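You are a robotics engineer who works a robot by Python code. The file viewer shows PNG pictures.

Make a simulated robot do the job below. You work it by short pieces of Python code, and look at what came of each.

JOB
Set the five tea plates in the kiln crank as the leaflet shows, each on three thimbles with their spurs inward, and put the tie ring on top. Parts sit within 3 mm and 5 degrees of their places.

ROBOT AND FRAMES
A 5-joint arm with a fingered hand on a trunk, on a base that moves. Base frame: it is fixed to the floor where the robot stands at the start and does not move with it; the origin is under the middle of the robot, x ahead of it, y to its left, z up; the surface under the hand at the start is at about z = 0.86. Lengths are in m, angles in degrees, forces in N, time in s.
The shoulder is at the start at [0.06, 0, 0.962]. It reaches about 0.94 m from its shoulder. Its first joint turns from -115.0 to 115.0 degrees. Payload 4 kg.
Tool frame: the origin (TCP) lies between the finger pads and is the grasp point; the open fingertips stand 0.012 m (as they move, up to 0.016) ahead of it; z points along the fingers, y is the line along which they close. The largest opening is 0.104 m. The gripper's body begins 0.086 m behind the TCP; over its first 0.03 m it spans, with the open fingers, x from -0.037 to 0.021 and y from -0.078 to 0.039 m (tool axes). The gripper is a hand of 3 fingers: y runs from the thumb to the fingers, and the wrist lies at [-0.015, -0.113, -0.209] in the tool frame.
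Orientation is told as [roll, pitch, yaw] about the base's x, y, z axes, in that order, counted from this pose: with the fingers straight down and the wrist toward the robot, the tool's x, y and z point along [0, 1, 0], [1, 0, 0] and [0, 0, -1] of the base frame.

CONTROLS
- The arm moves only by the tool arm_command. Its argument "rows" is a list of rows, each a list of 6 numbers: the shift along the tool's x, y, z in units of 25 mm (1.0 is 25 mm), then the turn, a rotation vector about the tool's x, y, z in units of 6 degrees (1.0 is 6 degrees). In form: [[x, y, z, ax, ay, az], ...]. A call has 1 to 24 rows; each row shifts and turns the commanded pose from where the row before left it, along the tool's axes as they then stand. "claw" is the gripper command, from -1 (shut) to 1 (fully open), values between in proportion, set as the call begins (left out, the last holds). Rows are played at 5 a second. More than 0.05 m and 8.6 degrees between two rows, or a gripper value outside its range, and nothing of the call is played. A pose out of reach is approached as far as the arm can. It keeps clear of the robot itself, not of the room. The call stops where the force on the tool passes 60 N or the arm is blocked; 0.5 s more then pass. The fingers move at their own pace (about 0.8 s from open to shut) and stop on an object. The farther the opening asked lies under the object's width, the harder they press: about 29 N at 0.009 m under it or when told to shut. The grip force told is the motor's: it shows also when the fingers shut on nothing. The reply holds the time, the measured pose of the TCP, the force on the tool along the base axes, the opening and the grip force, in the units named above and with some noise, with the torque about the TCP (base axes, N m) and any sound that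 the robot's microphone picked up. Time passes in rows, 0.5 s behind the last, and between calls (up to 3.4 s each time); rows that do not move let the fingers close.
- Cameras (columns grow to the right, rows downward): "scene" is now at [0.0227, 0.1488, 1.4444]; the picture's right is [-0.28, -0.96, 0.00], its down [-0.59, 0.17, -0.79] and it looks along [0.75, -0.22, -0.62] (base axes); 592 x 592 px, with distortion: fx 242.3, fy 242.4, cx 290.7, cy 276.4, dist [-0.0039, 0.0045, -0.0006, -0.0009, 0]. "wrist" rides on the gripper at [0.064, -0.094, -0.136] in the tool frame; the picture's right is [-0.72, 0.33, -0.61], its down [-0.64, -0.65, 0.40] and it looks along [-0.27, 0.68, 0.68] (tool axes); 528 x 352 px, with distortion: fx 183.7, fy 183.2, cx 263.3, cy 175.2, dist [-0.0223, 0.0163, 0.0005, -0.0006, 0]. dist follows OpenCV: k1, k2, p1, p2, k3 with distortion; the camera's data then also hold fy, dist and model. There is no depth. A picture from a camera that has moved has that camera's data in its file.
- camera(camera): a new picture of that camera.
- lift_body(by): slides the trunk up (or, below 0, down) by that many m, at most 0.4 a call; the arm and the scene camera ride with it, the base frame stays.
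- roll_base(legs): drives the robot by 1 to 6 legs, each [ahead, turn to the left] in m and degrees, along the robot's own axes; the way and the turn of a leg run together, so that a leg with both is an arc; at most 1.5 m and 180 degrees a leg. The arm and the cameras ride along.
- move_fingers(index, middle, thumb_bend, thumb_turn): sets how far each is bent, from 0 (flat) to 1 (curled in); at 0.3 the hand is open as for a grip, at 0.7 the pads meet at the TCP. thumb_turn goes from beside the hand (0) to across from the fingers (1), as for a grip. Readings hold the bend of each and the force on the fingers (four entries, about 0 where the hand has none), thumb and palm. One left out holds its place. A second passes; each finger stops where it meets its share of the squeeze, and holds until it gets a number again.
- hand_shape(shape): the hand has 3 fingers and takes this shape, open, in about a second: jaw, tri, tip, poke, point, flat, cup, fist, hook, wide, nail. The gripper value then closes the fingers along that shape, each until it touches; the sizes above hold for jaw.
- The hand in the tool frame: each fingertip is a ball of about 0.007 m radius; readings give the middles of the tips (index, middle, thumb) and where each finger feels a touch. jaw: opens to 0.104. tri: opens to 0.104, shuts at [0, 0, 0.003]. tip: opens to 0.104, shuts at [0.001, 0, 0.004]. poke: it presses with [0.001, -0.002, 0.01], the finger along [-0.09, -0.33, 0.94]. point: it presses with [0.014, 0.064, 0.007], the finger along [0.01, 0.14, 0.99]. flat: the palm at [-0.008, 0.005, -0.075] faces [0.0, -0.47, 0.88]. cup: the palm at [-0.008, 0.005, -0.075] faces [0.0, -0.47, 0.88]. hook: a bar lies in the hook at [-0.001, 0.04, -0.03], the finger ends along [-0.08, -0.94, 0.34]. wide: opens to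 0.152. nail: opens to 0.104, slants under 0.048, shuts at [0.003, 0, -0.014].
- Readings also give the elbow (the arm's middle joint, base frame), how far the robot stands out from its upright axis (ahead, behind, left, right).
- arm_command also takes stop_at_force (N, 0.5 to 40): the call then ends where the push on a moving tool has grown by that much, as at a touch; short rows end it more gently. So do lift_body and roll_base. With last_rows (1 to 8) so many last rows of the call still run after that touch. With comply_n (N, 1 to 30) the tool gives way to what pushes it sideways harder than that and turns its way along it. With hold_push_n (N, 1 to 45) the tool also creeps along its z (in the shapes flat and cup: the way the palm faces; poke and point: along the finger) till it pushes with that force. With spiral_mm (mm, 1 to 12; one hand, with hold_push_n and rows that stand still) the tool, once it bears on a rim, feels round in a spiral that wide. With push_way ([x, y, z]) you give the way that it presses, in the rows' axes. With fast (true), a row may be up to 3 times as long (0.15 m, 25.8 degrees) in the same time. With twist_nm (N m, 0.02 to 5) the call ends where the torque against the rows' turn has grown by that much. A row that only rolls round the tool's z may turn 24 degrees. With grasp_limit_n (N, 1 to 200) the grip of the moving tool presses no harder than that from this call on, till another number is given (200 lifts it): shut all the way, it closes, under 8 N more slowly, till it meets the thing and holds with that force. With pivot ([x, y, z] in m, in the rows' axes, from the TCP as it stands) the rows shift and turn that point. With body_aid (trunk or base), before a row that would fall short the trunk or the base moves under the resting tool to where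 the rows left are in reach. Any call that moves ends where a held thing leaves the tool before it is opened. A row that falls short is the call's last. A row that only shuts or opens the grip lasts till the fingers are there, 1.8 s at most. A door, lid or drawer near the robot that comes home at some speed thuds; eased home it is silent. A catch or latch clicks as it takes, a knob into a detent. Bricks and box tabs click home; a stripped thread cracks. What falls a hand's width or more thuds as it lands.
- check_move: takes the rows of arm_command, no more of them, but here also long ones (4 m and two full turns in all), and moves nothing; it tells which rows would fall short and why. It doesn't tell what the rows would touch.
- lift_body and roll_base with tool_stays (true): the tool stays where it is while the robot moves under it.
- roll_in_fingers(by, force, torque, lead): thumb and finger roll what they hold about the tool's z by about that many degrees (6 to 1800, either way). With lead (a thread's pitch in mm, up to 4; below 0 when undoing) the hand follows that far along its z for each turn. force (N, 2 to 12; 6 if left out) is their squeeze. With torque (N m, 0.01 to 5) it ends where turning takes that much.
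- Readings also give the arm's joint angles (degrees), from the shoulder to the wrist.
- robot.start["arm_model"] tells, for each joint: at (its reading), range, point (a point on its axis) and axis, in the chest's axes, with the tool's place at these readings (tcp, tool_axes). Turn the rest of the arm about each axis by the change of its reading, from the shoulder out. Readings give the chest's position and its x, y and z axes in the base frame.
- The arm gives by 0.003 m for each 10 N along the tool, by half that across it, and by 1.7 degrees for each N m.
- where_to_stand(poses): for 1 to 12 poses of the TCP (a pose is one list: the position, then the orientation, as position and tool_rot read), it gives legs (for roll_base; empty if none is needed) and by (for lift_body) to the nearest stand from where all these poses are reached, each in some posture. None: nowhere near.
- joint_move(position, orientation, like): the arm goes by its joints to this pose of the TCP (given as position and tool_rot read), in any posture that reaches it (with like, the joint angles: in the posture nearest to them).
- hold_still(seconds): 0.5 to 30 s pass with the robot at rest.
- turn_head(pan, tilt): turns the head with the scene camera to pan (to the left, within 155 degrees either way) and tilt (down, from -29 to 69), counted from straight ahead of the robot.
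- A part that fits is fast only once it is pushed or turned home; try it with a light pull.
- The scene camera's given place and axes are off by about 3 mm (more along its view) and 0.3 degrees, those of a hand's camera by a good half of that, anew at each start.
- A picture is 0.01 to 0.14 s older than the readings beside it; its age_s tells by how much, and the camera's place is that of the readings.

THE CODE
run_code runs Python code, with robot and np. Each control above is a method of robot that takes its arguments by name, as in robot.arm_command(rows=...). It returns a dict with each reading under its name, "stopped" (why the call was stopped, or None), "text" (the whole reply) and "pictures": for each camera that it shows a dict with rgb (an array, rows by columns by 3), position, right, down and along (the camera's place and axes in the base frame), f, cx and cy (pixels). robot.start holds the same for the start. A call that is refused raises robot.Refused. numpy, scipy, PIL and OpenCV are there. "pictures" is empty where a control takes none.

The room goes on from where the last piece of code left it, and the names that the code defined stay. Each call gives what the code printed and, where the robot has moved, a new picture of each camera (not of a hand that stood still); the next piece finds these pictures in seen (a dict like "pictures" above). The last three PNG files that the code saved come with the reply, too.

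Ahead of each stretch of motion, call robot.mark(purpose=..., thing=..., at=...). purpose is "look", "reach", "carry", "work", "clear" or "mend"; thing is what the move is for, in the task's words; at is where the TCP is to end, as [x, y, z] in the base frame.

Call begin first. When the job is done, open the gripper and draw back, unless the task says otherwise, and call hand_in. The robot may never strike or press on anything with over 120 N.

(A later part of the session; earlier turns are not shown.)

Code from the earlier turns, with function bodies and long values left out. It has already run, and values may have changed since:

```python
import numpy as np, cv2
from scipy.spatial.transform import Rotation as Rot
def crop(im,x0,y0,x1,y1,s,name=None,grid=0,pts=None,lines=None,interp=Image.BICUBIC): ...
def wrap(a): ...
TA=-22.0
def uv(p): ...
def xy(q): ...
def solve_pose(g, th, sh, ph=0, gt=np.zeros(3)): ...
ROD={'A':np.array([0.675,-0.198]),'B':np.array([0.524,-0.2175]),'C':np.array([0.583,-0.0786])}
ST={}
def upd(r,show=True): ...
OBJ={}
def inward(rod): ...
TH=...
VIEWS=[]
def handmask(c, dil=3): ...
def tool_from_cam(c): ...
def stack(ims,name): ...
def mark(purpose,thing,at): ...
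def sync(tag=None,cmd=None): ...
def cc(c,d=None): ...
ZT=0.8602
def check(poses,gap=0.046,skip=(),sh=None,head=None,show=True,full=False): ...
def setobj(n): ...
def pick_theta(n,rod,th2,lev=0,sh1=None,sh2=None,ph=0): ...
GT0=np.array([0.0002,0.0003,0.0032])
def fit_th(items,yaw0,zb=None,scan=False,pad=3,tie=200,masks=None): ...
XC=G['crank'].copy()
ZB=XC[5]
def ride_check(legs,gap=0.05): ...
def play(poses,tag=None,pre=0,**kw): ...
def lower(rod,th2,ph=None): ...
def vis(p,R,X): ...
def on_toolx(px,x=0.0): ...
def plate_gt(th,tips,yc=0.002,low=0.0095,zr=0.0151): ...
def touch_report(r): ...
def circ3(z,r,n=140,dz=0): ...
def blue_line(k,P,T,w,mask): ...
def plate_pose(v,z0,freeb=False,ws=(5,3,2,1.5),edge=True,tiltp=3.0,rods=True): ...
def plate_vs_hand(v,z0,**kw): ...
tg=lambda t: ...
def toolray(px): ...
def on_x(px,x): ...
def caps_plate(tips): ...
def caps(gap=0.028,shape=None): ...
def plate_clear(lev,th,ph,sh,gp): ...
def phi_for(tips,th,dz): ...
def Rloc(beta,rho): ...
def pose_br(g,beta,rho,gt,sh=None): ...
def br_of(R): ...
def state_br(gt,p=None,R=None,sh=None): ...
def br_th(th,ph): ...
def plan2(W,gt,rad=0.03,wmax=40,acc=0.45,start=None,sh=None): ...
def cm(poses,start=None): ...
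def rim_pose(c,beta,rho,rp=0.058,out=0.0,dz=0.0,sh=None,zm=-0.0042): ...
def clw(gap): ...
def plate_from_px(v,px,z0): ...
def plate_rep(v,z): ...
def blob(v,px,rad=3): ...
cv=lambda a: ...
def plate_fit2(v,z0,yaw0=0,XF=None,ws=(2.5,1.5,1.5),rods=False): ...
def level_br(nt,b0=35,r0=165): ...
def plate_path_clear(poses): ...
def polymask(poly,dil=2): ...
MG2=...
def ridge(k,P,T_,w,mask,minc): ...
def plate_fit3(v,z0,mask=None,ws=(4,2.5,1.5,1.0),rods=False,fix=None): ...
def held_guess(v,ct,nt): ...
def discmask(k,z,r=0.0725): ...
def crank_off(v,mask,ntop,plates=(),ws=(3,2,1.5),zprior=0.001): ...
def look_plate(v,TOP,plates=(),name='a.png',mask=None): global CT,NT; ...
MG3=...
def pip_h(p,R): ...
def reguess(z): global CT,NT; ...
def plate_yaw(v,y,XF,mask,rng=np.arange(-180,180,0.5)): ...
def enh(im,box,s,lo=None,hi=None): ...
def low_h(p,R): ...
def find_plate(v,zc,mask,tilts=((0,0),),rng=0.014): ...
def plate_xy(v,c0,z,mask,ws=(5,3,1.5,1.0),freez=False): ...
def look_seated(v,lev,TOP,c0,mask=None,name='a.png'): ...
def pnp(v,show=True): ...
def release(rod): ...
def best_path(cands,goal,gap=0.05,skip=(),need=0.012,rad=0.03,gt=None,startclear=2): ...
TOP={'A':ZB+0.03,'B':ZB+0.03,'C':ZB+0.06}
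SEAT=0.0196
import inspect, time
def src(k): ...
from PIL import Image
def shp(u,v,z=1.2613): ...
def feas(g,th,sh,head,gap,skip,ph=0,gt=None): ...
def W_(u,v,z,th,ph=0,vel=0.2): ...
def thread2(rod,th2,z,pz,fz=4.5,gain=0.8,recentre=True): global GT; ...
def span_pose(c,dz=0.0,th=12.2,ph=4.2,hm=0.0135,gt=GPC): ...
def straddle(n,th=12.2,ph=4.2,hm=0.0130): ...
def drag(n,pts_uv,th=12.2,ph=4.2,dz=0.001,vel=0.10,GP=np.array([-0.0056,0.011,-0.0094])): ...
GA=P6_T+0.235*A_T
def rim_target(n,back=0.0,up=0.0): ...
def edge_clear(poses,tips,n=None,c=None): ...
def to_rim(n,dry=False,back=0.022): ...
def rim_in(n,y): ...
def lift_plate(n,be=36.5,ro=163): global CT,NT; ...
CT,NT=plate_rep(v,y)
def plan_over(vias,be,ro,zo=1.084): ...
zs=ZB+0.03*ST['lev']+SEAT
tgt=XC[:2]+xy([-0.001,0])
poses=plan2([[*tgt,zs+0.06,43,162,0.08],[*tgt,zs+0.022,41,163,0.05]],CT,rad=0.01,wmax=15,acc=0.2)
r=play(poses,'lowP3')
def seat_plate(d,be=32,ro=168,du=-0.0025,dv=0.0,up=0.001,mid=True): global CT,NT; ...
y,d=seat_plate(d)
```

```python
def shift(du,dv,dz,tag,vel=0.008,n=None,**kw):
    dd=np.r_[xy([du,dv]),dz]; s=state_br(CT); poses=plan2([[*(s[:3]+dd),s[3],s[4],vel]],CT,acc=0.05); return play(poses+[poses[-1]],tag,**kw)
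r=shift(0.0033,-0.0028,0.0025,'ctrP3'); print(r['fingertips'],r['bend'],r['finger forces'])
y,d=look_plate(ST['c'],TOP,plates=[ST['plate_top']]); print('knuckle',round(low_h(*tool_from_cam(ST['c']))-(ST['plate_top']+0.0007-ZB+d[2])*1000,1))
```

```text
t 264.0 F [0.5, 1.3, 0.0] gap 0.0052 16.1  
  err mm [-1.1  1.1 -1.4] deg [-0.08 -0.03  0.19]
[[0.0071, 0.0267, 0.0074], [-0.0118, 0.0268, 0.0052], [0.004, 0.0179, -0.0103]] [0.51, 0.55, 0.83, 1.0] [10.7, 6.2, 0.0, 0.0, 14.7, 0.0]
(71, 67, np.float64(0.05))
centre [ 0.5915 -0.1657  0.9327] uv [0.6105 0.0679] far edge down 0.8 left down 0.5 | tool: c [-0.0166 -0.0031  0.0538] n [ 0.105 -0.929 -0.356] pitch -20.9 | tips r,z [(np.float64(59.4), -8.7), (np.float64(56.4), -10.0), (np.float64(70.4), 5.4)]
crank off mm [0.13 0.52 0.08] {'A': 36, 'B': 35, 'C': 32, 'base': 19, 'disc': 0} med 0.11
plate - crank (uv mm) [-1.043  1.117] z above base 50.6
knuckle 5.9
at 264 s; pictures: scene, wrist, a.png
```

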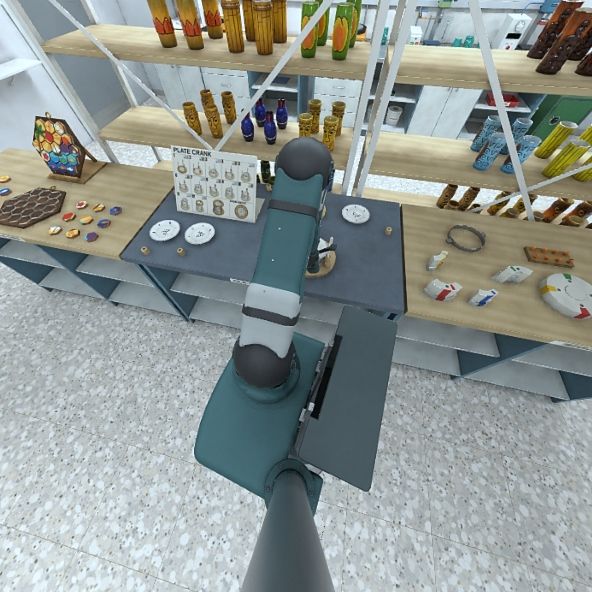

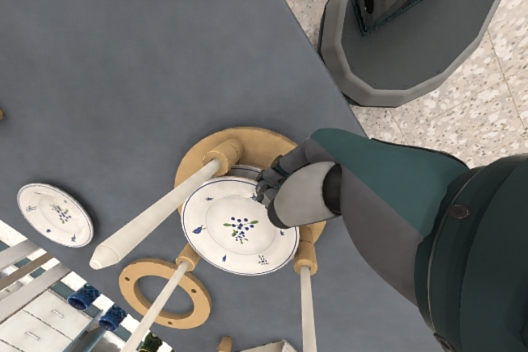

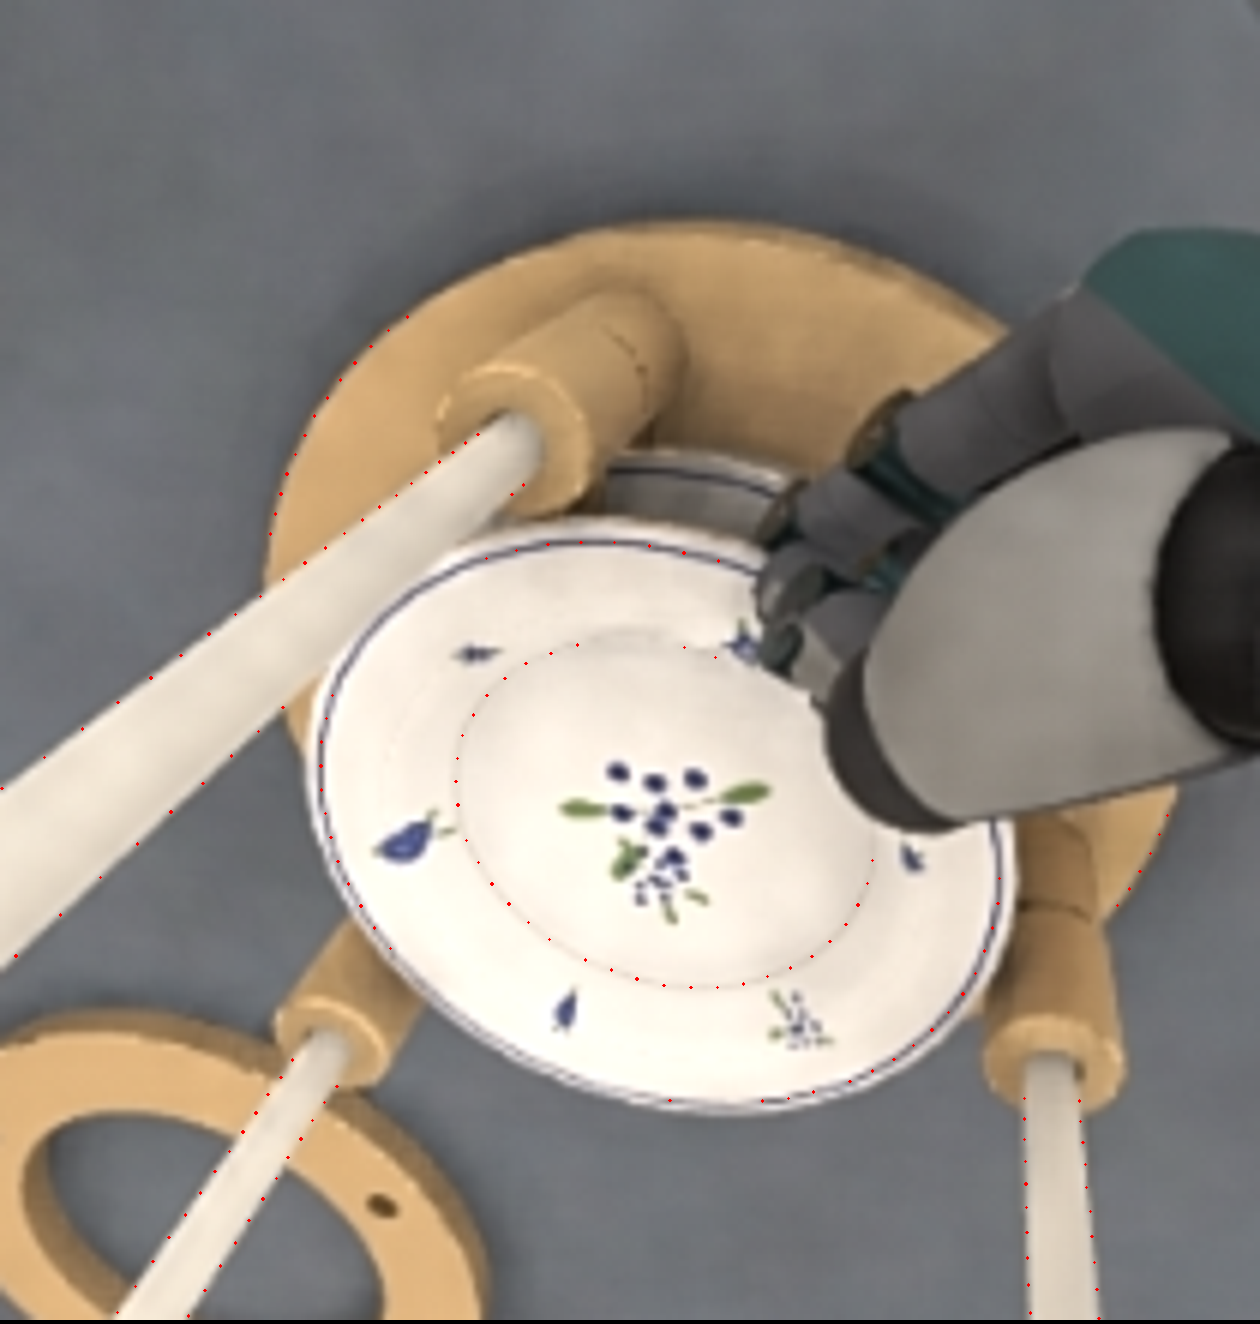

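```python
mark('clear','tea plate',ST['p']); r=robot.move_fingers(index=0.465,middle=0.505); upd(r); sync('easeP3'); print(r['fingertips'],r['bend'],r['finger forces'],r.get('touch'),r.get('mean force'))
y,d=look_plate(ST['c'],TOP,plates=[ST['plate_top']])
```

```text
t 265.1 stop None p [0.5382, -0.167, 0.9504] [16.9, 67.3, -179.2] F [0.0, 0.2, -0.4] [-0.01, 0.03, 0.02] gap 0.0103 0.2
[[0.006, 0.0382, 0.0046], [-0.0107, 0.0328, 0.0041], [0.006, 0.0189, -0.0102]] [0.46, 0.5, 0.84, 1.0] [0.0, 0.0, 0.0, 0.0, 0.1, 0.0] None [-0.29, -0.03, -0.08]
(73, 65, np.float64(0.054))
centre [ 0.5909 -0.1655  0.9315] uv [0.6099 0.0679] far edge down -0.0 left down 0.1 | tool: c [-0.0169 -0.0017  0.0537] n [ 0.111 -0.923 -0.369] pitch -21.8 | tips r,z [(np.float64(65.3), -16.2), (np.float64(59.4), -12.8), (np.float64(70.6), 7.1)]
crank off mm [0.18 0.52 0.05] {'A': 36, 'B': 35, 'C': 32, 'base': 19, 'disc': 0} med 0.15
plate - crank (uv mm) [-1.7137  1.0866] z above base 49.5
at 265 s; pictures: scene, wrist, a.png
```

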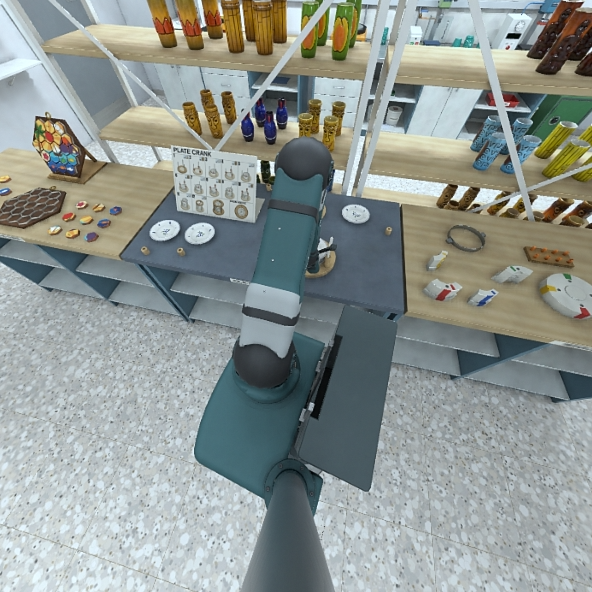

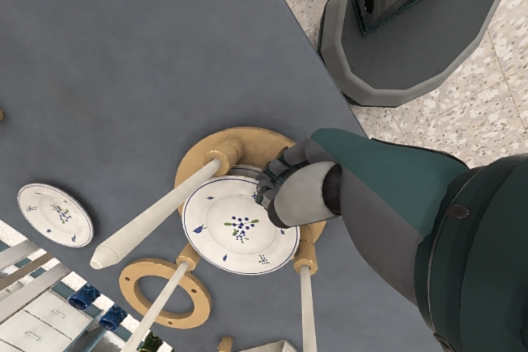

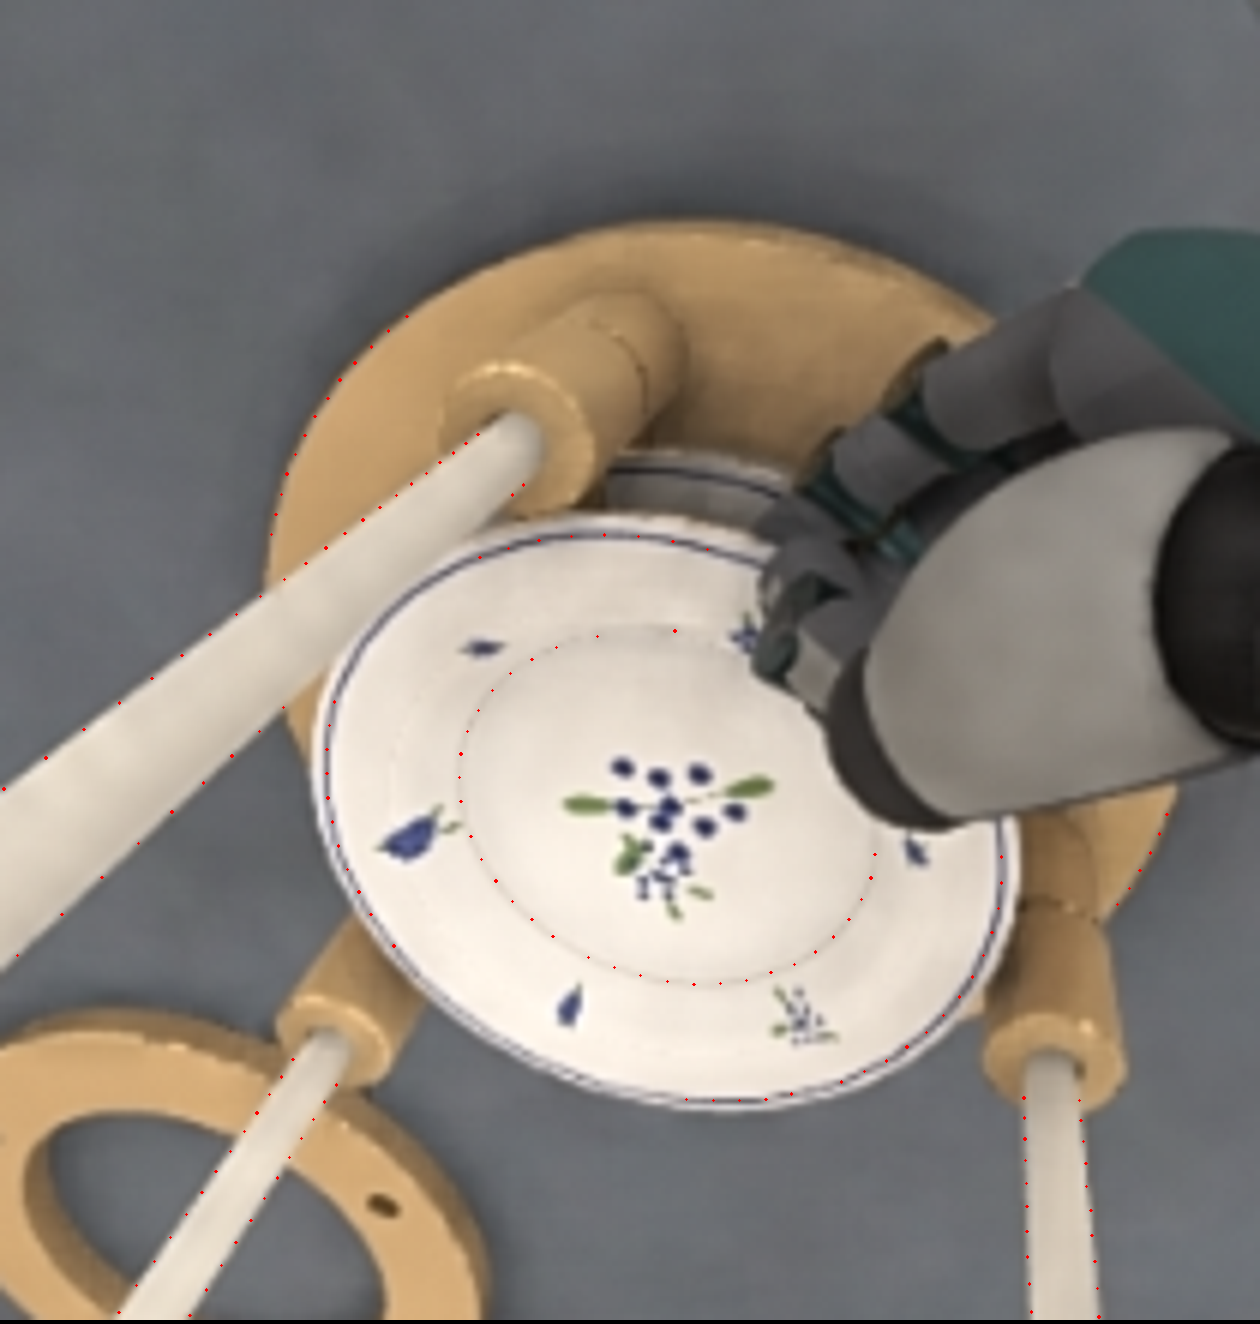

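```python
r=robot.move_fingers(thumb_bend=0.62); upd(r); sync('relP3'); print(r['fingertips'],r['bend'],r['finger forces'],r.get('touch'),r.get('mean force'))
y,d=look_plate(ST['c'],TOP,plates=[ST['plate_top']],mask=MG3|MG2)
```

```text
t 266.1 stop None p [0.5382, -0.167, 0.9504] [16.9, 67.3, -179.2] F [0.5, -0.1, -0.5] [0.01, 0.01, 0.03] gap 0.0417 0.1
[[0.006, 0.0382, 0.0046], [-0.0107, 0.0328, 0.0041], [-0.0004, -0.0179, 0.0033]] [0.46, 0.5, 0.62, 1.0] [0.0, 0.1, 0.1, 0.0, 0.0, 0.0] None [0.21, -0.17, -0.16]
(65, 51, np.float64(0.058))
centre [ 0.591  -0.1656  0.9314] uv [0.61   0.0679] far edge down 0.0 left down 0.0 | tool: c [-0.0169 -0.0017  0.0539] n [ 0.112 -0.923 -0.369] pitch -21.8 | tips r,z [(np.float64(65.4), -16.1), (np.float64(59.5), -12.8), (np.float64(42.8), 35.5)]
crank off mm [0.14 0.52 0.22] {'A': 37, 'B': 35, 'C': 32, 'base': 16, 'disc': 0} med 0.14
plate - crank (uv mm) [-1.5849  1.0788] z above base 49.2
at 266 s; pictures: scene, wrist, a.png
```

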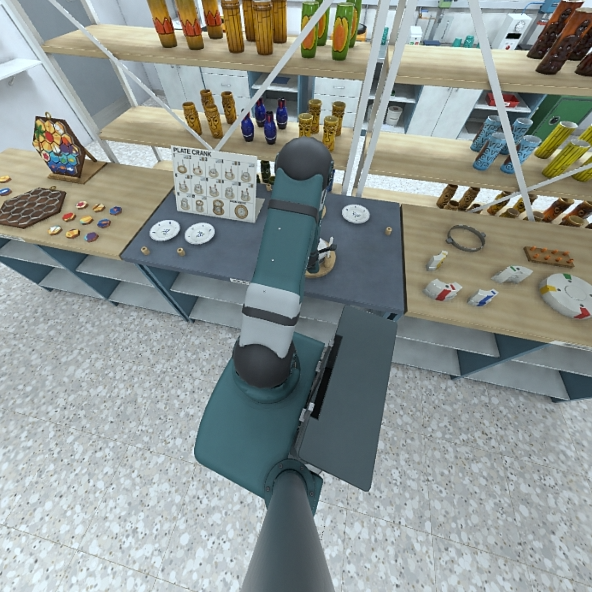

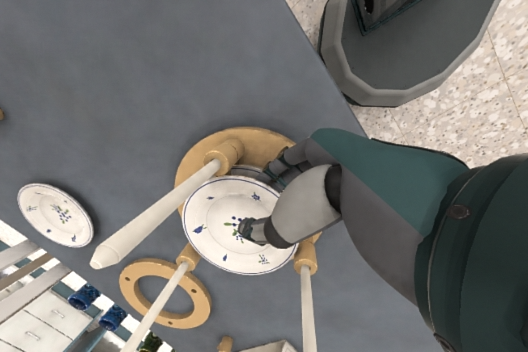

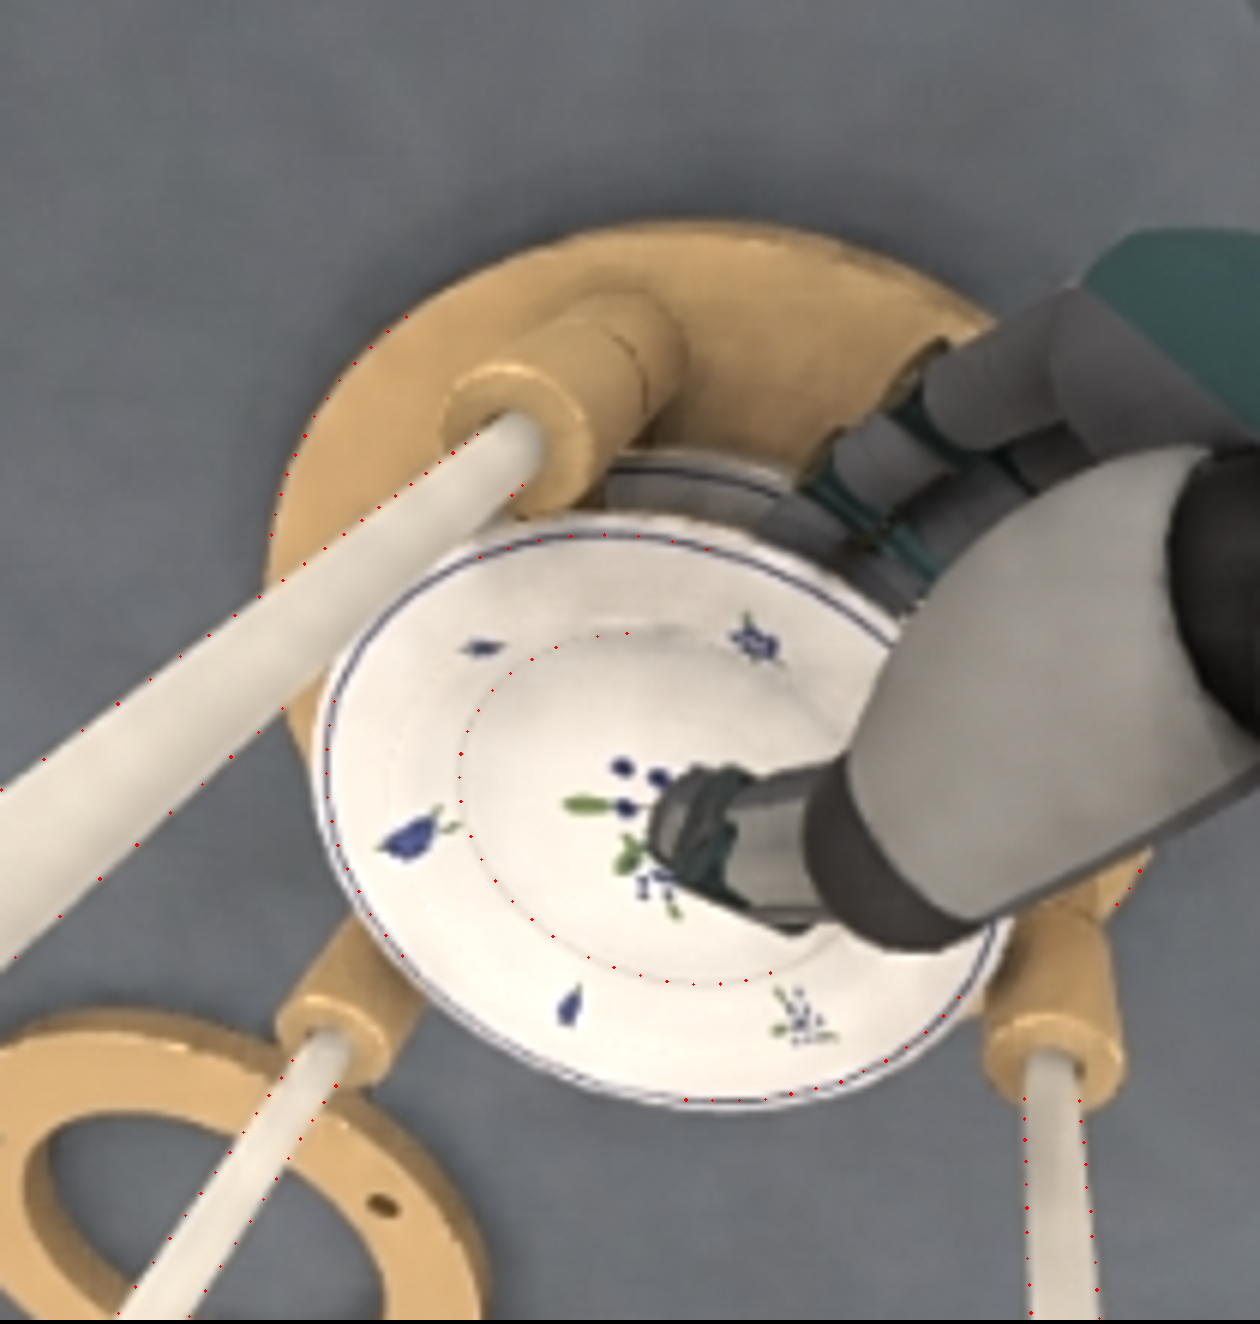

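```python
ST['plate_top']=ZB+0.03+SEAT; ST['plate_c']=XC[:2]+xy([-0.0016,0.0011]); ST['lev']=2
def V(tag): return [w for w in VIEWS if w.get('tag')==tag][-1]
ims=[np.array(crop(np.clip(V('overA')['rgb']*1.4,0,255),20,0,230,100,7,grid=10)),np.array(crop(np.clip(V('pivA')['rgb']*1.4,0,255),190,0,380,90,7,grid=10)),np.array(crop(np.clip(V('overP3')['rgb']*1.4,0,255),205,255,335,352,7,grid=10))]
stack(ims,'a.png')
for t in ('overA','pivA','overP3'): k=cc(V(t)); print(t,uv(np.array(k['position'])[:2]),k['position'][2])
```

```text
overA [0.5986 0.1342] 1.217752346476931
pivA [0.5363 0.0991] 1.095490548808712
overP3 [ 0.4514 -0.0079] 1.2325425835938004
at 266 s; pictures: none, as the robot has not moved
```

View a.png

```text
The path a.png is not an absolute path, it should start with `/`. Maybe you meant /a.png?
```

```python
import os; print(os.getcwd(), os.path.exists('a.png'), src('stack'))
H=max(i.shape[1] for i in ims); Image.fromarray(np.vstack([np.pad(i,((0,4),(0,H-i.shape[1]),(0,0))) for i in ims]).astype(np.uint8)).save('c.png')
```

```text
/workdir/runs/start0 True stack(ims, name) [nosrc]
at 266 s; pictures: none, as the robot has not moved
```

View /workdir/runs/start0/c.png

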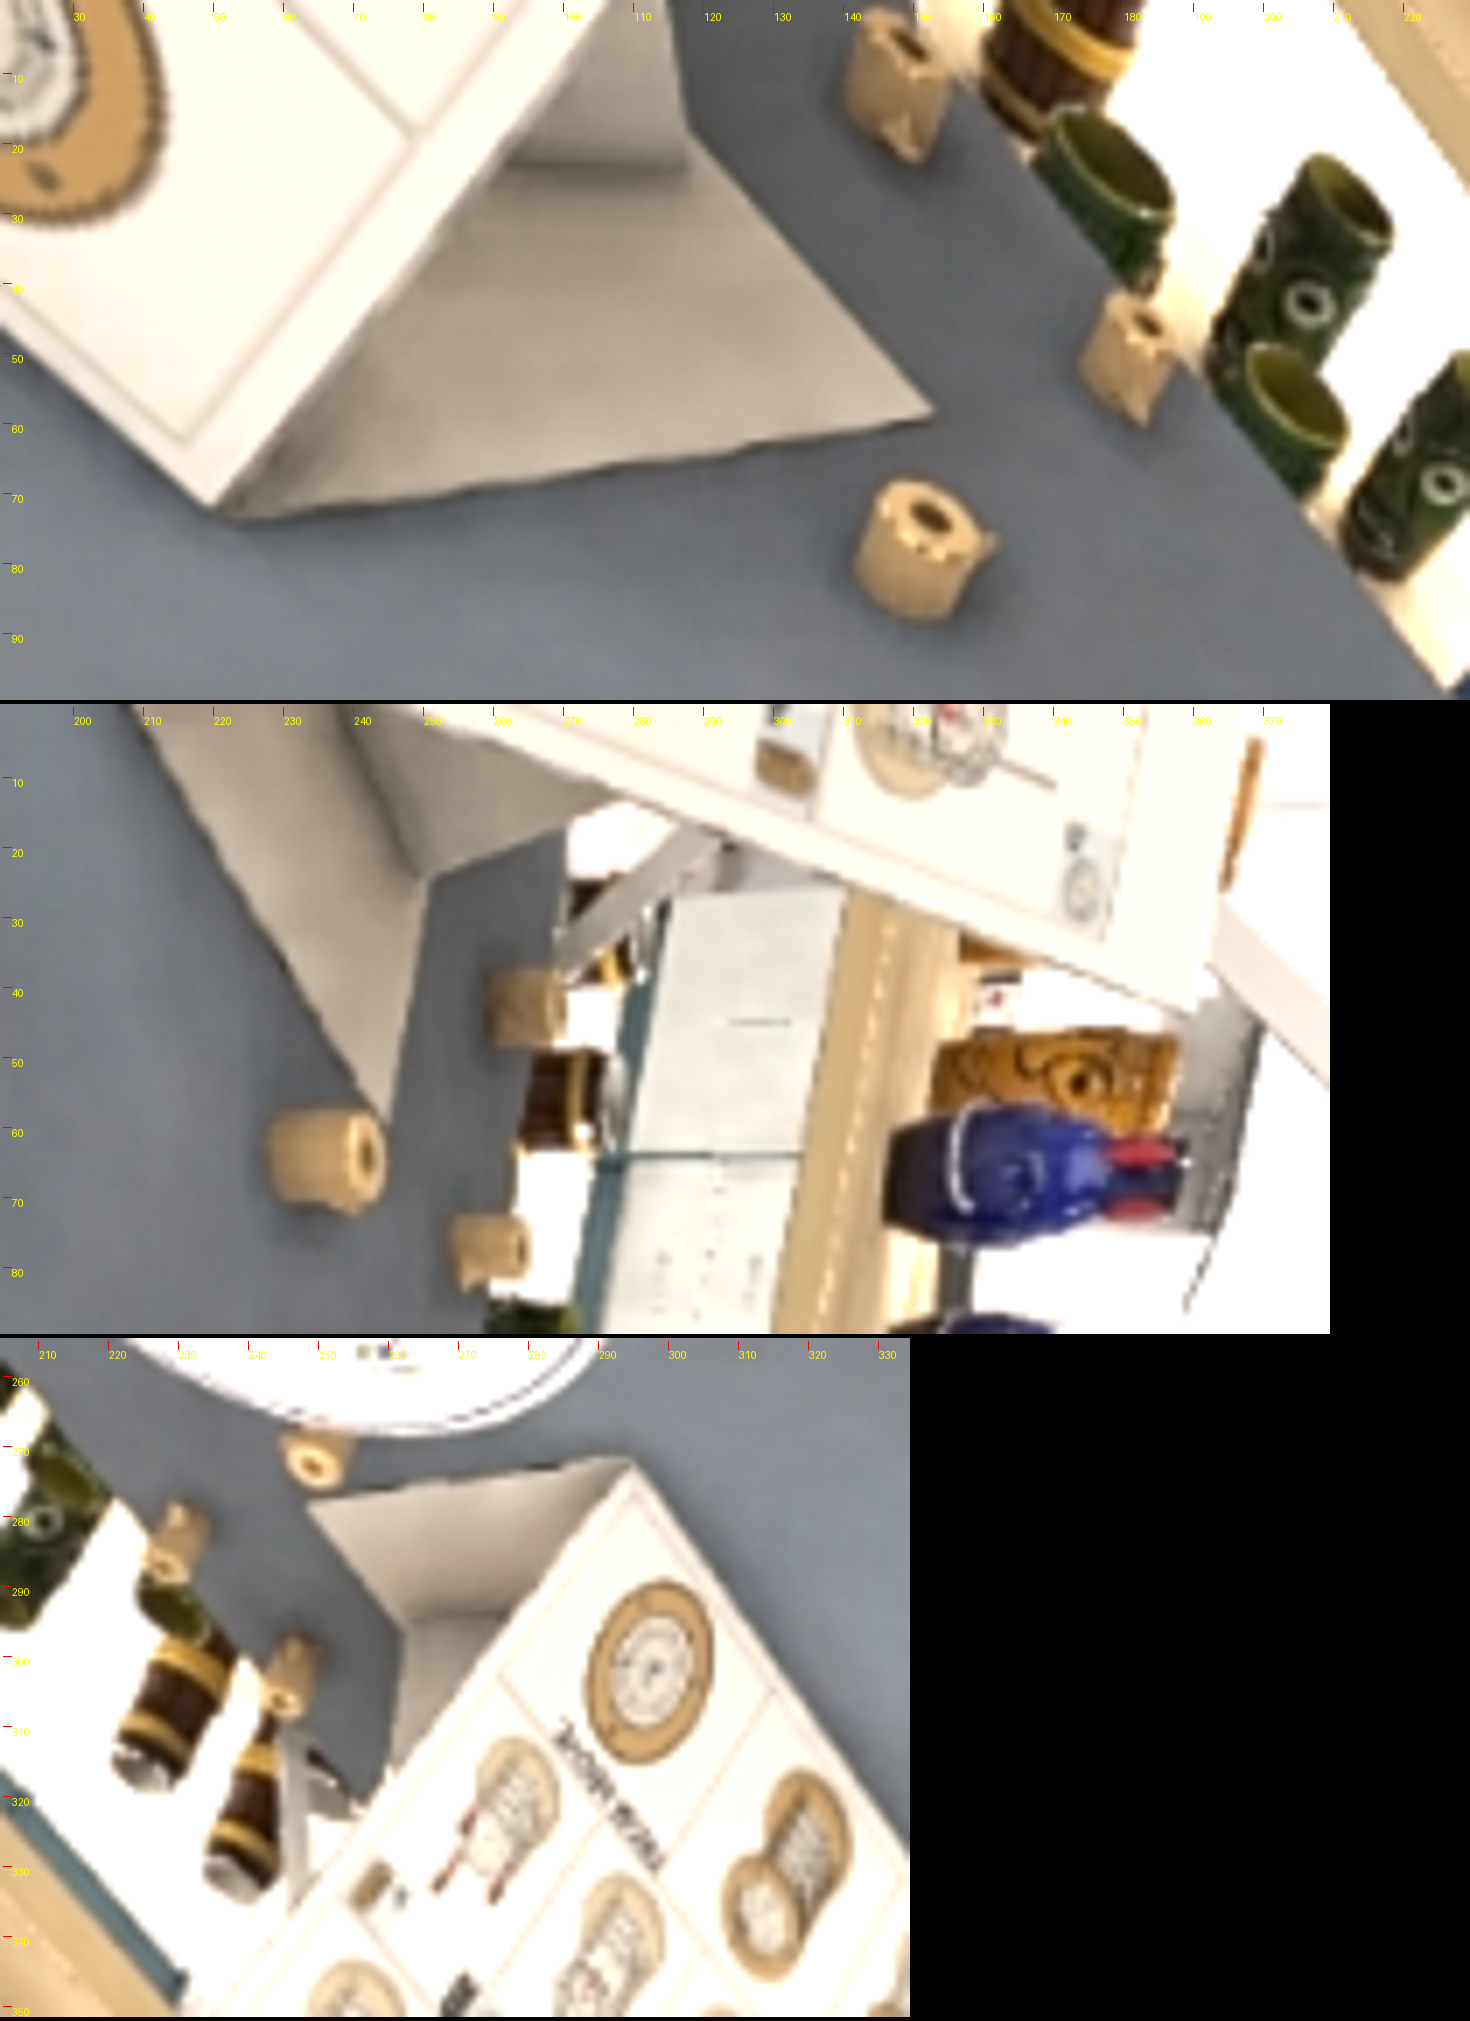

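```python
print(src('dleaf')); ST['ptips']=None; ST['shape']='tip'
for k in 'ABC': OBJ['s'+k]=(ROD[k].copy(),0.014,ZB+0.06)
# refine M2, M3, M4 from close views
for n,px in (('M2',(152.7,73.5)),('M3',(183.5,45.8)),('M4',(149.5,6))):
    z,sd,rms,pats=fit_th([(V('overA'),px),(V('backA1'),TH[n][:2])] if n!='M4' else [(V('overA'),px)],TH[n][2]); print(n,uv(z[1:3]),round(float(wrap(z[0]-TA)),1),sd[0].round(1),round(rms,1))
g=np.r_[TH['M3'][:2],ZT+0.0215]; out=[]
for zs in (1.10,1.16,1.22,1.2613):
  for vv in np.arange(-0.05,0.32,0.03):
    for th in range(-50,60,10):
      for ph in (0,-8):
        c,k,yw=feas(g,th,shp(0.245,vv,zs),TA+15,0.05,['M3','M2','table'],ph=ph)
        if c>0: out.append((round(c*1000),k,zs,round(vv,2),th,ph,round(float(wrap(-121.8-yw)))))
out.sort(reverse=True); print(len(out)); print([o for o in out if o[5]==0][:25]); print([o for o in out if o[5]!=0][:15])
```

```text
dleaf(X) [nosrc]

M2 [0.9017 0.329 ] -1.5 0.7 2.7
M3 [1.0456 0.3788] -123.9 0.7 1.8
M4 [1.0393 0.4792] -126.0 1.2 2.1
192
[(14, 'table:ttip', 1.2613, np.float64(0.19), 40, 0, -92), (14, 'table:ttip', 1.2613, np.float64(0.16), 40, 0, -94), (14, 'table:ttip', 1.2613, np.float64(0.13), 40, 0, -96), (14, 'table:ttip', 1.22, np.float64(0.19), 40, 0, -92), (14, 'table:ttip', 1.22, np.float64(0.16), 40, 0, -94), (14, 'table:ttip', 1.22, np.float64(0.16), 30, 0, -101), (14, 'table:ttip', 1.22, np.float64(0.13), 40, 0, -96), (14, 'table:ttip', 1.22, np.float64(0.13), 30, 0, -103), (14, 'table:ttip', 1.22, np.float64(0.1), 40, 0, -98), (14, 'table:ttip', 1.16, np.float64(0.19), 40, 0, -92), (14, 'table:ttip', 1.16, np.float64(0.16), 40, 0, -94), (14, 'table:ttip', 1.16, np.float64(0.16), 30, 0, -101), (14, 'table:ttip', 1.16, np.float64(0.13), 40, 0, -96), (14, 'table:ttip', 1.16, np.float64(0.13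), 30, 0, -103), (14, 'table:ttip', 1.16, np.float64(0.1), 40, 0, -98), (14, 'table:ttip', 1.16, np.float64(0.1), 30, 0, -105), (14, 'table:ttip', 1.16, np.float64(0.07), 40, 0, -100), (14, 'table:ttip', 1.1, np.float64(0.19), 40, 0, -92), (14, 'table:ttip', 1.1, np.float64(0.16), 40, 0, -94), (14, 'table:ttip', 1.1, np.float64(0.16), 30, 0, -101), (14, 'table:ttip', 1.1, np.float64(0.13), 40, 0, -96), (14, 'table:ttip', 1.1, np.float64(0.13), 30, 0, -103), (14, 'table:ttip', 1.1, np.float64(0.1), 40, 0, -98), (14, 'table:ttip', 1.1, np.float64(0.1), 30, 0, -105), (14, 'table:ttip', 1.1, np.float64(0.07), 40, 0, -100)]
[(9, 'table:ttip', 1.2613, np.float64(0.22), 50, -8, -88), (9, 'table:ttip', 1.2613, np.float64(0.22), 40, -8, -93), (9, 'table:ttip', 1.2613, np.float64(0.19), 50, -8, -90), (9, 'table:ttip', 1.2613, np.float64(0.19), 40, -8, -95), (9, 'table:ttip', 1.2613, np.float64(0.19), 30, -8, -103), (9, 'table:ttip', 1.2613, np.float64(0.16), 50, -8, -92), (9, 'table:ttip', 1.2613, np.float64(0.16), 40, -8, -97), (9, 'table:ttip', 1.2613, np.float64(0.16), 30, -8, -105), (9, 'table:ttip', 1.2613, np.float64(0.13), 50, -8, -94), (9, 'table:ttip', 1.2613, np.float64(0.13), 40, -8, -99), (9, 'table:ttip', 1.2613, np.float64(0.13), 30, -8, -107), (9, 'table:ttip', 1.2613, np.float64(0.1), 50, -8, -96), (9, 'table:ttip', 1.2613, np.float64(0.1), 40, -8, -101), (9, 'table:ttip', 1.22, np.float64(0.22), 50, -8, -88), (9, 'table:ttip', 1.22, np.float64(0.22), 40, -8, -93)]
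at 266 s; pictures: none, as the robot has not moved
```

```python
for n,u_,v_,yw in (('M2',0.9017,0.329,-1.0),('M3',1.0456,0.3788,-123.0),('M4',1.038,0.479,-126.5)): TH[n]=[*xy([u_,v_]),yw+TA]; setobj(n)
t0=time.time(); STN={}
for vv in np.arange(-0.32,1.1,0.06): STN['S%.2f'%vv]=(shp(min(0.045+0.168*(vv-0.08),0.14),vv),TA+80.5)
for vv in np.arange(-0.02,0.4,0.06): STN['N%.2f'%vv]=(shp(0.24,vv),TA+10)
ths=np.arange(-60,56,5)
def runs(L):
    out=[];cur=[]
    for t,c,rel in L:
        if c>=0.0075: cur.append((t,rel))
        elif cur: out.append(cur); cur=[]
    if cur: out.append(cur)
    return ' | '.join('th %d..%d rel %d..%d'%(c[0][0],c[-1][0],c[0][1],c[-1][1]) for c in out)
PK={}
for n in ('T4','M2','L1','L2','L5'):
    print(n)
    for s_,(sh,hd) in STN.items():
        g=np.r_[TH[n][:2],ZT+0.0215]
        if not 0.3<np.hypot(*(g-sh)[:2])<0.92: continue
        L=[(t,*(lambda r:(r[0],float(wrap(TH[n][2]-TA-r[2]))))(feas(g,t,sh,hd,0.05,[n]))) for t in ths]; PK[n,s_]=L; r_=runs(L)
        if r_ and (round(float(s_[1:])/0.06+0.33)%2==0 or n in('M2',)): print('  ',s_,r_)
print(time.time()-t0)
```

```text
T4
   S-0.26 th -60..-55 rel -80..-78 | th 50..55 rel 18..20
   S-0.14 th -60..-50 rel -72..-68 | th 40..55 rel 22..29
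   S-0.02 th -60..-55 rel -63..-62 | th 50..55 rel 35..37
   N-0.02 th -60..55 rel -58..43
   N0.10 th -60..55 rel -49..52
   N0.22 th -60..55 rel -41..59
M2
   S0.22 th 40..55 rel 34..41
   S0.28 th 30..55 rel 31..45
   S0.34 th 20..55 rel 26..49
   S0.40 th 20..55 rel 30..54
   S0.46 th 15..55 rel 29..58
   S0.52 th 20..55 rel 39..62
   S0.58 th 20..55 rel 43..67
   S0.64 th 30..55 rel 57..71
   S0.70 th 45..55 rel 70..75
   N-0.02 th -35..55 rel -67..21
   N0.04 th -30..55 rel -59..25
   N0.10 th -30..55 rel -54..30
   N0.16 th -25..55 rel -45..35
   N0.22 th -20..55 rel -35..40
   N0.28 th -20..55 rel -30..45
   N0.34 th -15..55 rel -19..50
   N0.40 th -10..55 rel -7..55
L1
   S0.10 th -60..-35 rel -61..-48 | th 30..55 rel 26..40
   S0.22 th -60..55 rel -57..44
   S0.34 th -60..55 rel -53..49
   S0.46 th -60..55 rel -46..57
   S0.58 th -60..55 rel -36..69
   S0.70 th -60..55 rel -21..85
   S0.82 th -60..-50 rel -2..1 | th -20..10 rel 26..68 | th 40..55 rel 98..105
   S0.94 th -60..55 rel 17..124
   N-0.02 th -60..-60 rel -76..-76 | th 55..55 rel 24..24
   N0.10 th -60..55 rel -73..27
   N0.22 th -60..55 rel -70..31
   N0.34 th -60..55 rel -66..37
L2
   S-0.02 th -60..-30 rel -47..-31 | th 25..55 rel 35..53
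   S0.10 th -60..55 rel -43..58
   S0.22 th -60..55 rel -37..64
   S0.34 th -60..55 rel -30..73
   S0.46 th -60..55 rel -19..85
   S0.58 th -60..55 rel -4..101
   S0.70 th -60..55 rel 13..120
   S0.82 th -60..15 rel 30..106
   N-0.02 th -60..55 rel -61..40
   N0.10 th -60..55 rel -57..45
   N0.22 th -60..55 rel -52..52
   N0.34 th -60..55 rel -44..62
L5
   S0.58 th -60..-25 rel -92..-71
   S0.70 th -60..0 rel -84..-32
   S0.82 th -60..5 rel -75..-16
   S0.94 th -60..10 rel -66..0
   S1.06 th -60..15 rel -57..14
   N0.34 th -60..-40 rel -111..-102
6.920677423477173
at 266 s; pictures: none, as the robot has not moved
```

```python
PLc={}; keep=dict(OBJ); keep_top=ST['plate_top']
for lev in (2,3):
  for k in 'ABC': OBJ['s'+k]=(ROD[k].copy(),0.014,ZB+0.03*(lev+1))
  OBJ['pl']=(XC[:2].copy(),0.072,ZB+0.03*(lev-1)+SEAT+0.001)
  for rod in 'ABC':
    print('lev',lev,rod); g=np.r_[ROD[rod],ZB+0.03*lev+0.0225]
    for s_,(sh,hd) in STN.items():
        if not 0.3<np.hypot(*(g-sh)[:2])<0.92 or float(s_[1:])>0.6 or float(s_[1:])<-0.15: continue
        L=[]
        for t in ths:
            c,k,yw=feas(g,t,sh,hd,0.05,['s'+rod]); L.append((t,c,float(wrap(inward(rod)-TA-yw))))
        PLc[lev,rod,s_]=L; r_=runs(L)
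        if r_: print('  ',s_,r_)
OBJ.clear(); OBJ.update(keep)
```

```text
lev 2 A
   S-0.14 th -60..-45 rel 111..118 | th 25..30 rel -164..-160
   S-0.08 th -60..-45 rel 116..122 | th 25..30 rel -160..-155
   S-0.02 th -60..-45 rel 120..127 | th 25..30 rel -155..-150
   S0.04 th -60..-45 rel 125..132 | th 25..30 rel -150..-145
   S0.10 th -50..-45 rel 134..137 | th 25..55 rel -144..-126
   S0.16 th -45..-45 rel 142..142 | th 25..55 rel -139..-120
   S0.22 th 25..55 rel -134..-115
   S0.28 th 25..55 rel -128..-110
   S0.34 th 25..45 rel -123..-109
   N-0.02 th -60..-45 rel 116..122 | th 25..30 rel -157..-152
   N0.04 th -60..-45 rel 123..130 | th 25..35 rel -149..-141
   N0.10 th -50..-45 rel 135..137 | th 25..55 rel -142..-123
   N0.16 th 25..55 rel -135..-116
   N0.22 th 25..55 rel -128..-109
   N0.28 th 25..40 rel -122..-110
   N0.34 th 25..35 rel -116..-108
   N0.40 th -45..-45 rel 170..170 | th 25..30 rel -111..-106
lev 2 B
   S-0.14 th -60..-45 rel -5..0 | th 25..55 rel 79..97
   S-0.08 th -60..-45 rel 0..6 | th 25..55 rel 85..103
   S-0.02 th -60..-45 rel 6..12 | th 25..55 rel 91..110
   S0.04 th -60..-45 rel 12..19 | th 25..55 rel 97..116
   S0.10 th -60..-45 rel 19..25 | th 25..55 rel 104..123
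   S0.16 th -60..-45 rel 25..32 | th 25..55 rel 110..129
   S0.22 th -60..-45 rel 32..38 | th 25..55 rel 117..135
   S0.28 th -60..-45 rel 38..44
   N0.28 th -60..-45 rel 48..54 | th 25..55 rel 134..153
   N0.34 th -60..-45 rel 53..60 | th 25..55 rel 139..158
   N0.40 th -60..-45 rel 58..65 | th 25..55 rel 144..162
lev 2 C
   S-0.14 th -60..-45 rel -138..-132 | th 25..55 rel -54..-35
   S-0.08 th -60..-45 rel -134..-127 | th 25..55 rel -49..-30
   S-0.02 th -60..-45 rel -128..-122 | th 25..55 rel -44..-25
   S0.04 th -60..-45 rel -123..-116 | th 25..55 rel -38..-19
   S0.10 th -60..-45 rel -117..-110 | th 25..55 rel -31..-13
   S0.16 th -60..-45 rel -110..-104 | th 25..55 rel -25..-6
   S0.22 th -60..-45 rel -103..-97 | th 25..55 rel -18..0
   S0.28 th -60..-45 rel -96..-90 | th 25..55 rel -11..7
   S0.34 th -60..-45 rel -90..-83 | th 25..55 rel -4..13
   S0.40 th -60..-45 rel -83..-77
   N0.40 th -45..-45 rel -68..-68 | th 25..35 rel 11..20 | th 55..55 rel 30..30
lev 3 A
   S-0.14 th -60..-45 rel 111..118 | th 20..40 rel -169..-153
   S-0.08 th -60..-45 rel 116..122 | th 20..40 rel -165..-148
   S-0.02 th -60..-45 rel 120..127 | th 20..40 rel -160..-143
   S0.04 th -60..-45 rel 125..132 | th 20..45 rel -155..-135
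   S0.10 th -60..-45 rel 131..137 | th 20..55 rel -150..-126
   S0.16 th -55..-45 rel 138..142 | th 20..55 rel -144..-120
   S0.22 th -45..-45 rel 148..148 | th 20..55 rel -139..-115
   S0.28 th 20..55 rel -134..-110
   S0.34 th 20..55 rel -128..-105
   S0.40 th -50..-45 rel 161..163
   N-0.02 th -60..-45 rel 116..122 | th 20..40 rel -162..-145
   N0.04 th -60..-45 rel 123..130 | th 20..45 rel -155..-135
   N0.10 th -60..-45 rel 131..137 | th 20..55 rel -147..-123
   N0.16 th -55..-45 rel 140..145 | th 20..55 rel -140..-116
   N0.22 th 20..55 rel -133..-109
   N0.28 th 20..50 rel -127..-105
   N0.34 th -55..-45 rel 160..164 | th 20..45 rel -121..-101
   N0.40 th -60..-45 rel 163..170 | th 20..40 rel -116..-99
lev 3 B
   S-0.14 th -60..-45 rel -5..0 | th 20..55 rel 74..97
   S-0.08 th -60..-45 rel 0..6 | th 20..55 rel 80..103
   S-0.02 th -60..-45 rel 6..12 | th 20..55 rel 86..110
   S0.04 th -60..-45 rel 12..19 | th 20..55 rel 92..116
   S0.10 th -60..-45 rel 19..25 | th 20..55 rel 99..123
   S0.16 th -60..-45 rel 25..32 | th 20..55 rel 105..129
   S0.22 th -60..-45 rel 32..38 | th 20..55 rel 112..135
   S0.28 th -60..-45 rel 38..44
   N0.28 th -45..-45 rel 54..54 | th 20..40 rel 129..146
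   N0.34 th -60..-45 rel 53..60 | th 20..55 rel 134..158
   N0.40 th -60..-45 rel 58..65 | th 20..55 rel 138..162
lev 3 C
   S-0.14 th -60..-45 rel -138..-132 | th 20..55 rel -59..-35
   S-0.08 th -60..-45 rel -134..-127 | th 20..55 rel -54..-30
   S-0.02 th -60..-45 rel -128..-122 | th 20..55 rel -49..-25
   S0.04 th -60..-45 rel -123..-116 | th 20..55 rel -43..-19
   S0.10 th -60..-45 rel -117..-110 | th 20..55 rel -36..-13
   S0.16 th -60..-45 rel -110..-104 | th 20..55 rel -30..-6
   S0.22 th -60..-45 rel -103..-97 | th 20..55 rel -23..0
   S0.28 th -60..-45 rel -96..-90 | th 20..55 rel -16..7
   S0.34 th -60..-45 rel -90..-83 | th 20..55 rel -9..13
   S0.40 th -60..-45 rel -83..-77
   N0.40 th 20..25 rel 6..11
at 266 s; pictures: none, as the robot has not moved
```

```python
ST['shape']='wide'; ST['ptips']=np.array(ST['r']['fingertips'])
z,sd,rms,pats=fit_th([(V('hovL3'),TH['L2'][:2]),(V('left1'),TH['L2'][:2])][:1],TH['L2'][2]); print('L2',uv(z[1:3]),wrap(z[0]-TA),sd[0],rms)
th1=pick_theta('L2','C',26,lev=2); print(th1)
def leave_plate(g,th,ph=0,side=1,zmid=1.02,dry=False,tag='out',via=None):
    s=state_br(GA); zd=ST['R'][:,2]*[1,1,0]; zd/=np.linalg.norm(zd); be,ro=br_th(th,ph)
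    pe,Re,yw,al=solve_pose(np.array(g,float),th,ST['sh'],ph,GT0); e=pe+Re@GA
    a=s[:3]-0.022*zd+[0,0,0.001]; b_=s[:3]-0.05*zd+[0,0,0.006]
    if via is None:
        m=0.55*b_+0.45*e; m[2]=zmid; via=[[*m,0.5*(s[3]+be)-6,s[4]+0.5*(ro-s[4])]]
    W=[[*a,s[3],s[4],0.04],[*b_,s[3]-2,s[4]-3,0.08]]+[[*w,0.22] for w in via]+[[*(e+[0,0,0.03]),be,ro+0.06*(s[4]-ro),0.22],[*e,be,ro,0.12]]
    poses=plan2(W,GA,rad=[0.008,0.02]+[0.1]*len(via)+[0.03],wmax=42); c_=check(poses[2:]); return poses,c_
OBJ['pl']=(XC[:2].copy(),0.0705,ST['plate_top']-0.02)
g=np.r_[TH['L2'][:2],0.94]; poses,c_=leave_plate(g,th1); r=cm(poses)
```

```text
L2 [0.5075 0.6411] 57.33169165968059 0.8316153134020569 2.601402554140873
-36.59313247476029
35 rows; joint margins [28. 50. 12. 90.  5.] | clear: pl 9(ftip@0) crank 27(ftip@0) sC 32(ftip@7) sB 36(ftip@0) rodC 37(ttip@5)
every row is in reach
fingertips at the last pose, as now bent (base frame): [[0.728, 0.437, 0.932], [0.738, 0.428, 0.943], [0.711, 0.384, 0.938]]
at 266 s; pictures: scene, wrist
```

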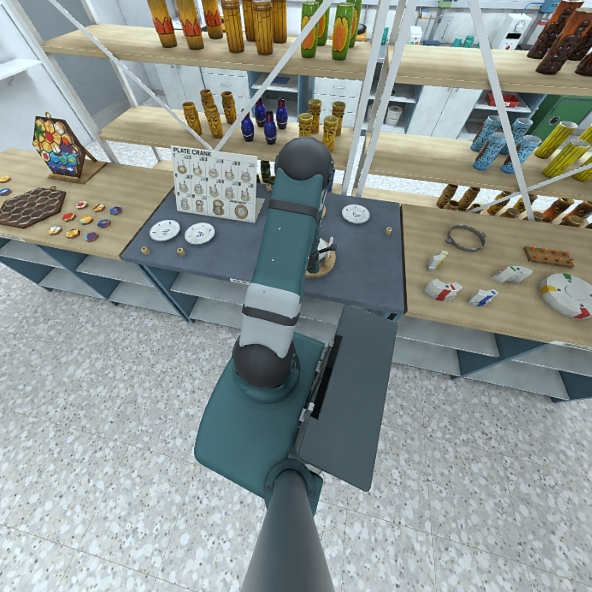

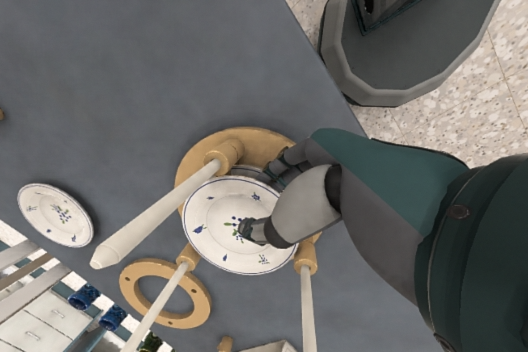

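```python
mark('clear','tea plate',poses[10][0]); r=play(poses[:11],'outP3'); vo=ST['c']
off,d,y=look_seated(vo,1,TOP,ST['plate_c'],mask=MG3|MG2|handmask(vo,3))
if np.linalg.norm(off)<0.0026:
    mark('reach','thimble',np.r_[TH['L2'][:2],ZT+0.0215]); r=play(poses[11:],'hovL2')
    r=robot.hand_shape(shape='tip'); upd(r); ST['shape']='tip'; ST['ptips']=None; sync('hovL2')
    z,sd,rms,pats=fit_th([(ST['c'],TH['L2'][:2])],TH['L2'][2]); print('uv',uv(z[1:3]),'yaw table',wrap(z[0]-TA),sd.round(4),rms); stack([pats[0].show()],'b.png')
```

```text
t 269.4 F [-0.4, -0.2, -0.7] gap 0.0418 0.1  
  err mm [ 4.1 -0.5 -1. ] deg [ 0.34  0.19 -0.25]
crank off mm [ 0.31 -0.51  0.22] {'A': 44, 'B': 12, 'C': 47, 'base': 30, 'disc': 0} med 0.14
(106, 86, np.float64(0.081)) plate - crank (uv mm) [-1.2  0.8] z 19.0
Traceback (most recent call last):
  File "code191", line 4, in <module>
    mark('reach','thimble',np.r_[TH['L2'][:2],ZT+0.0215]); r=play(poses[11:],'hovL2')
                                                             ~~~~^^^^^^^^^^^^^^^^^^^^
  File "code54", line 7, in play
    r=robot.arm_command(rows=rows[i:i+m],**kw); upd(r,False)
Refused: row 1 steps farther than a row can; nothing moved
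at 269 s; pictures: scene, wrist, a.png
```

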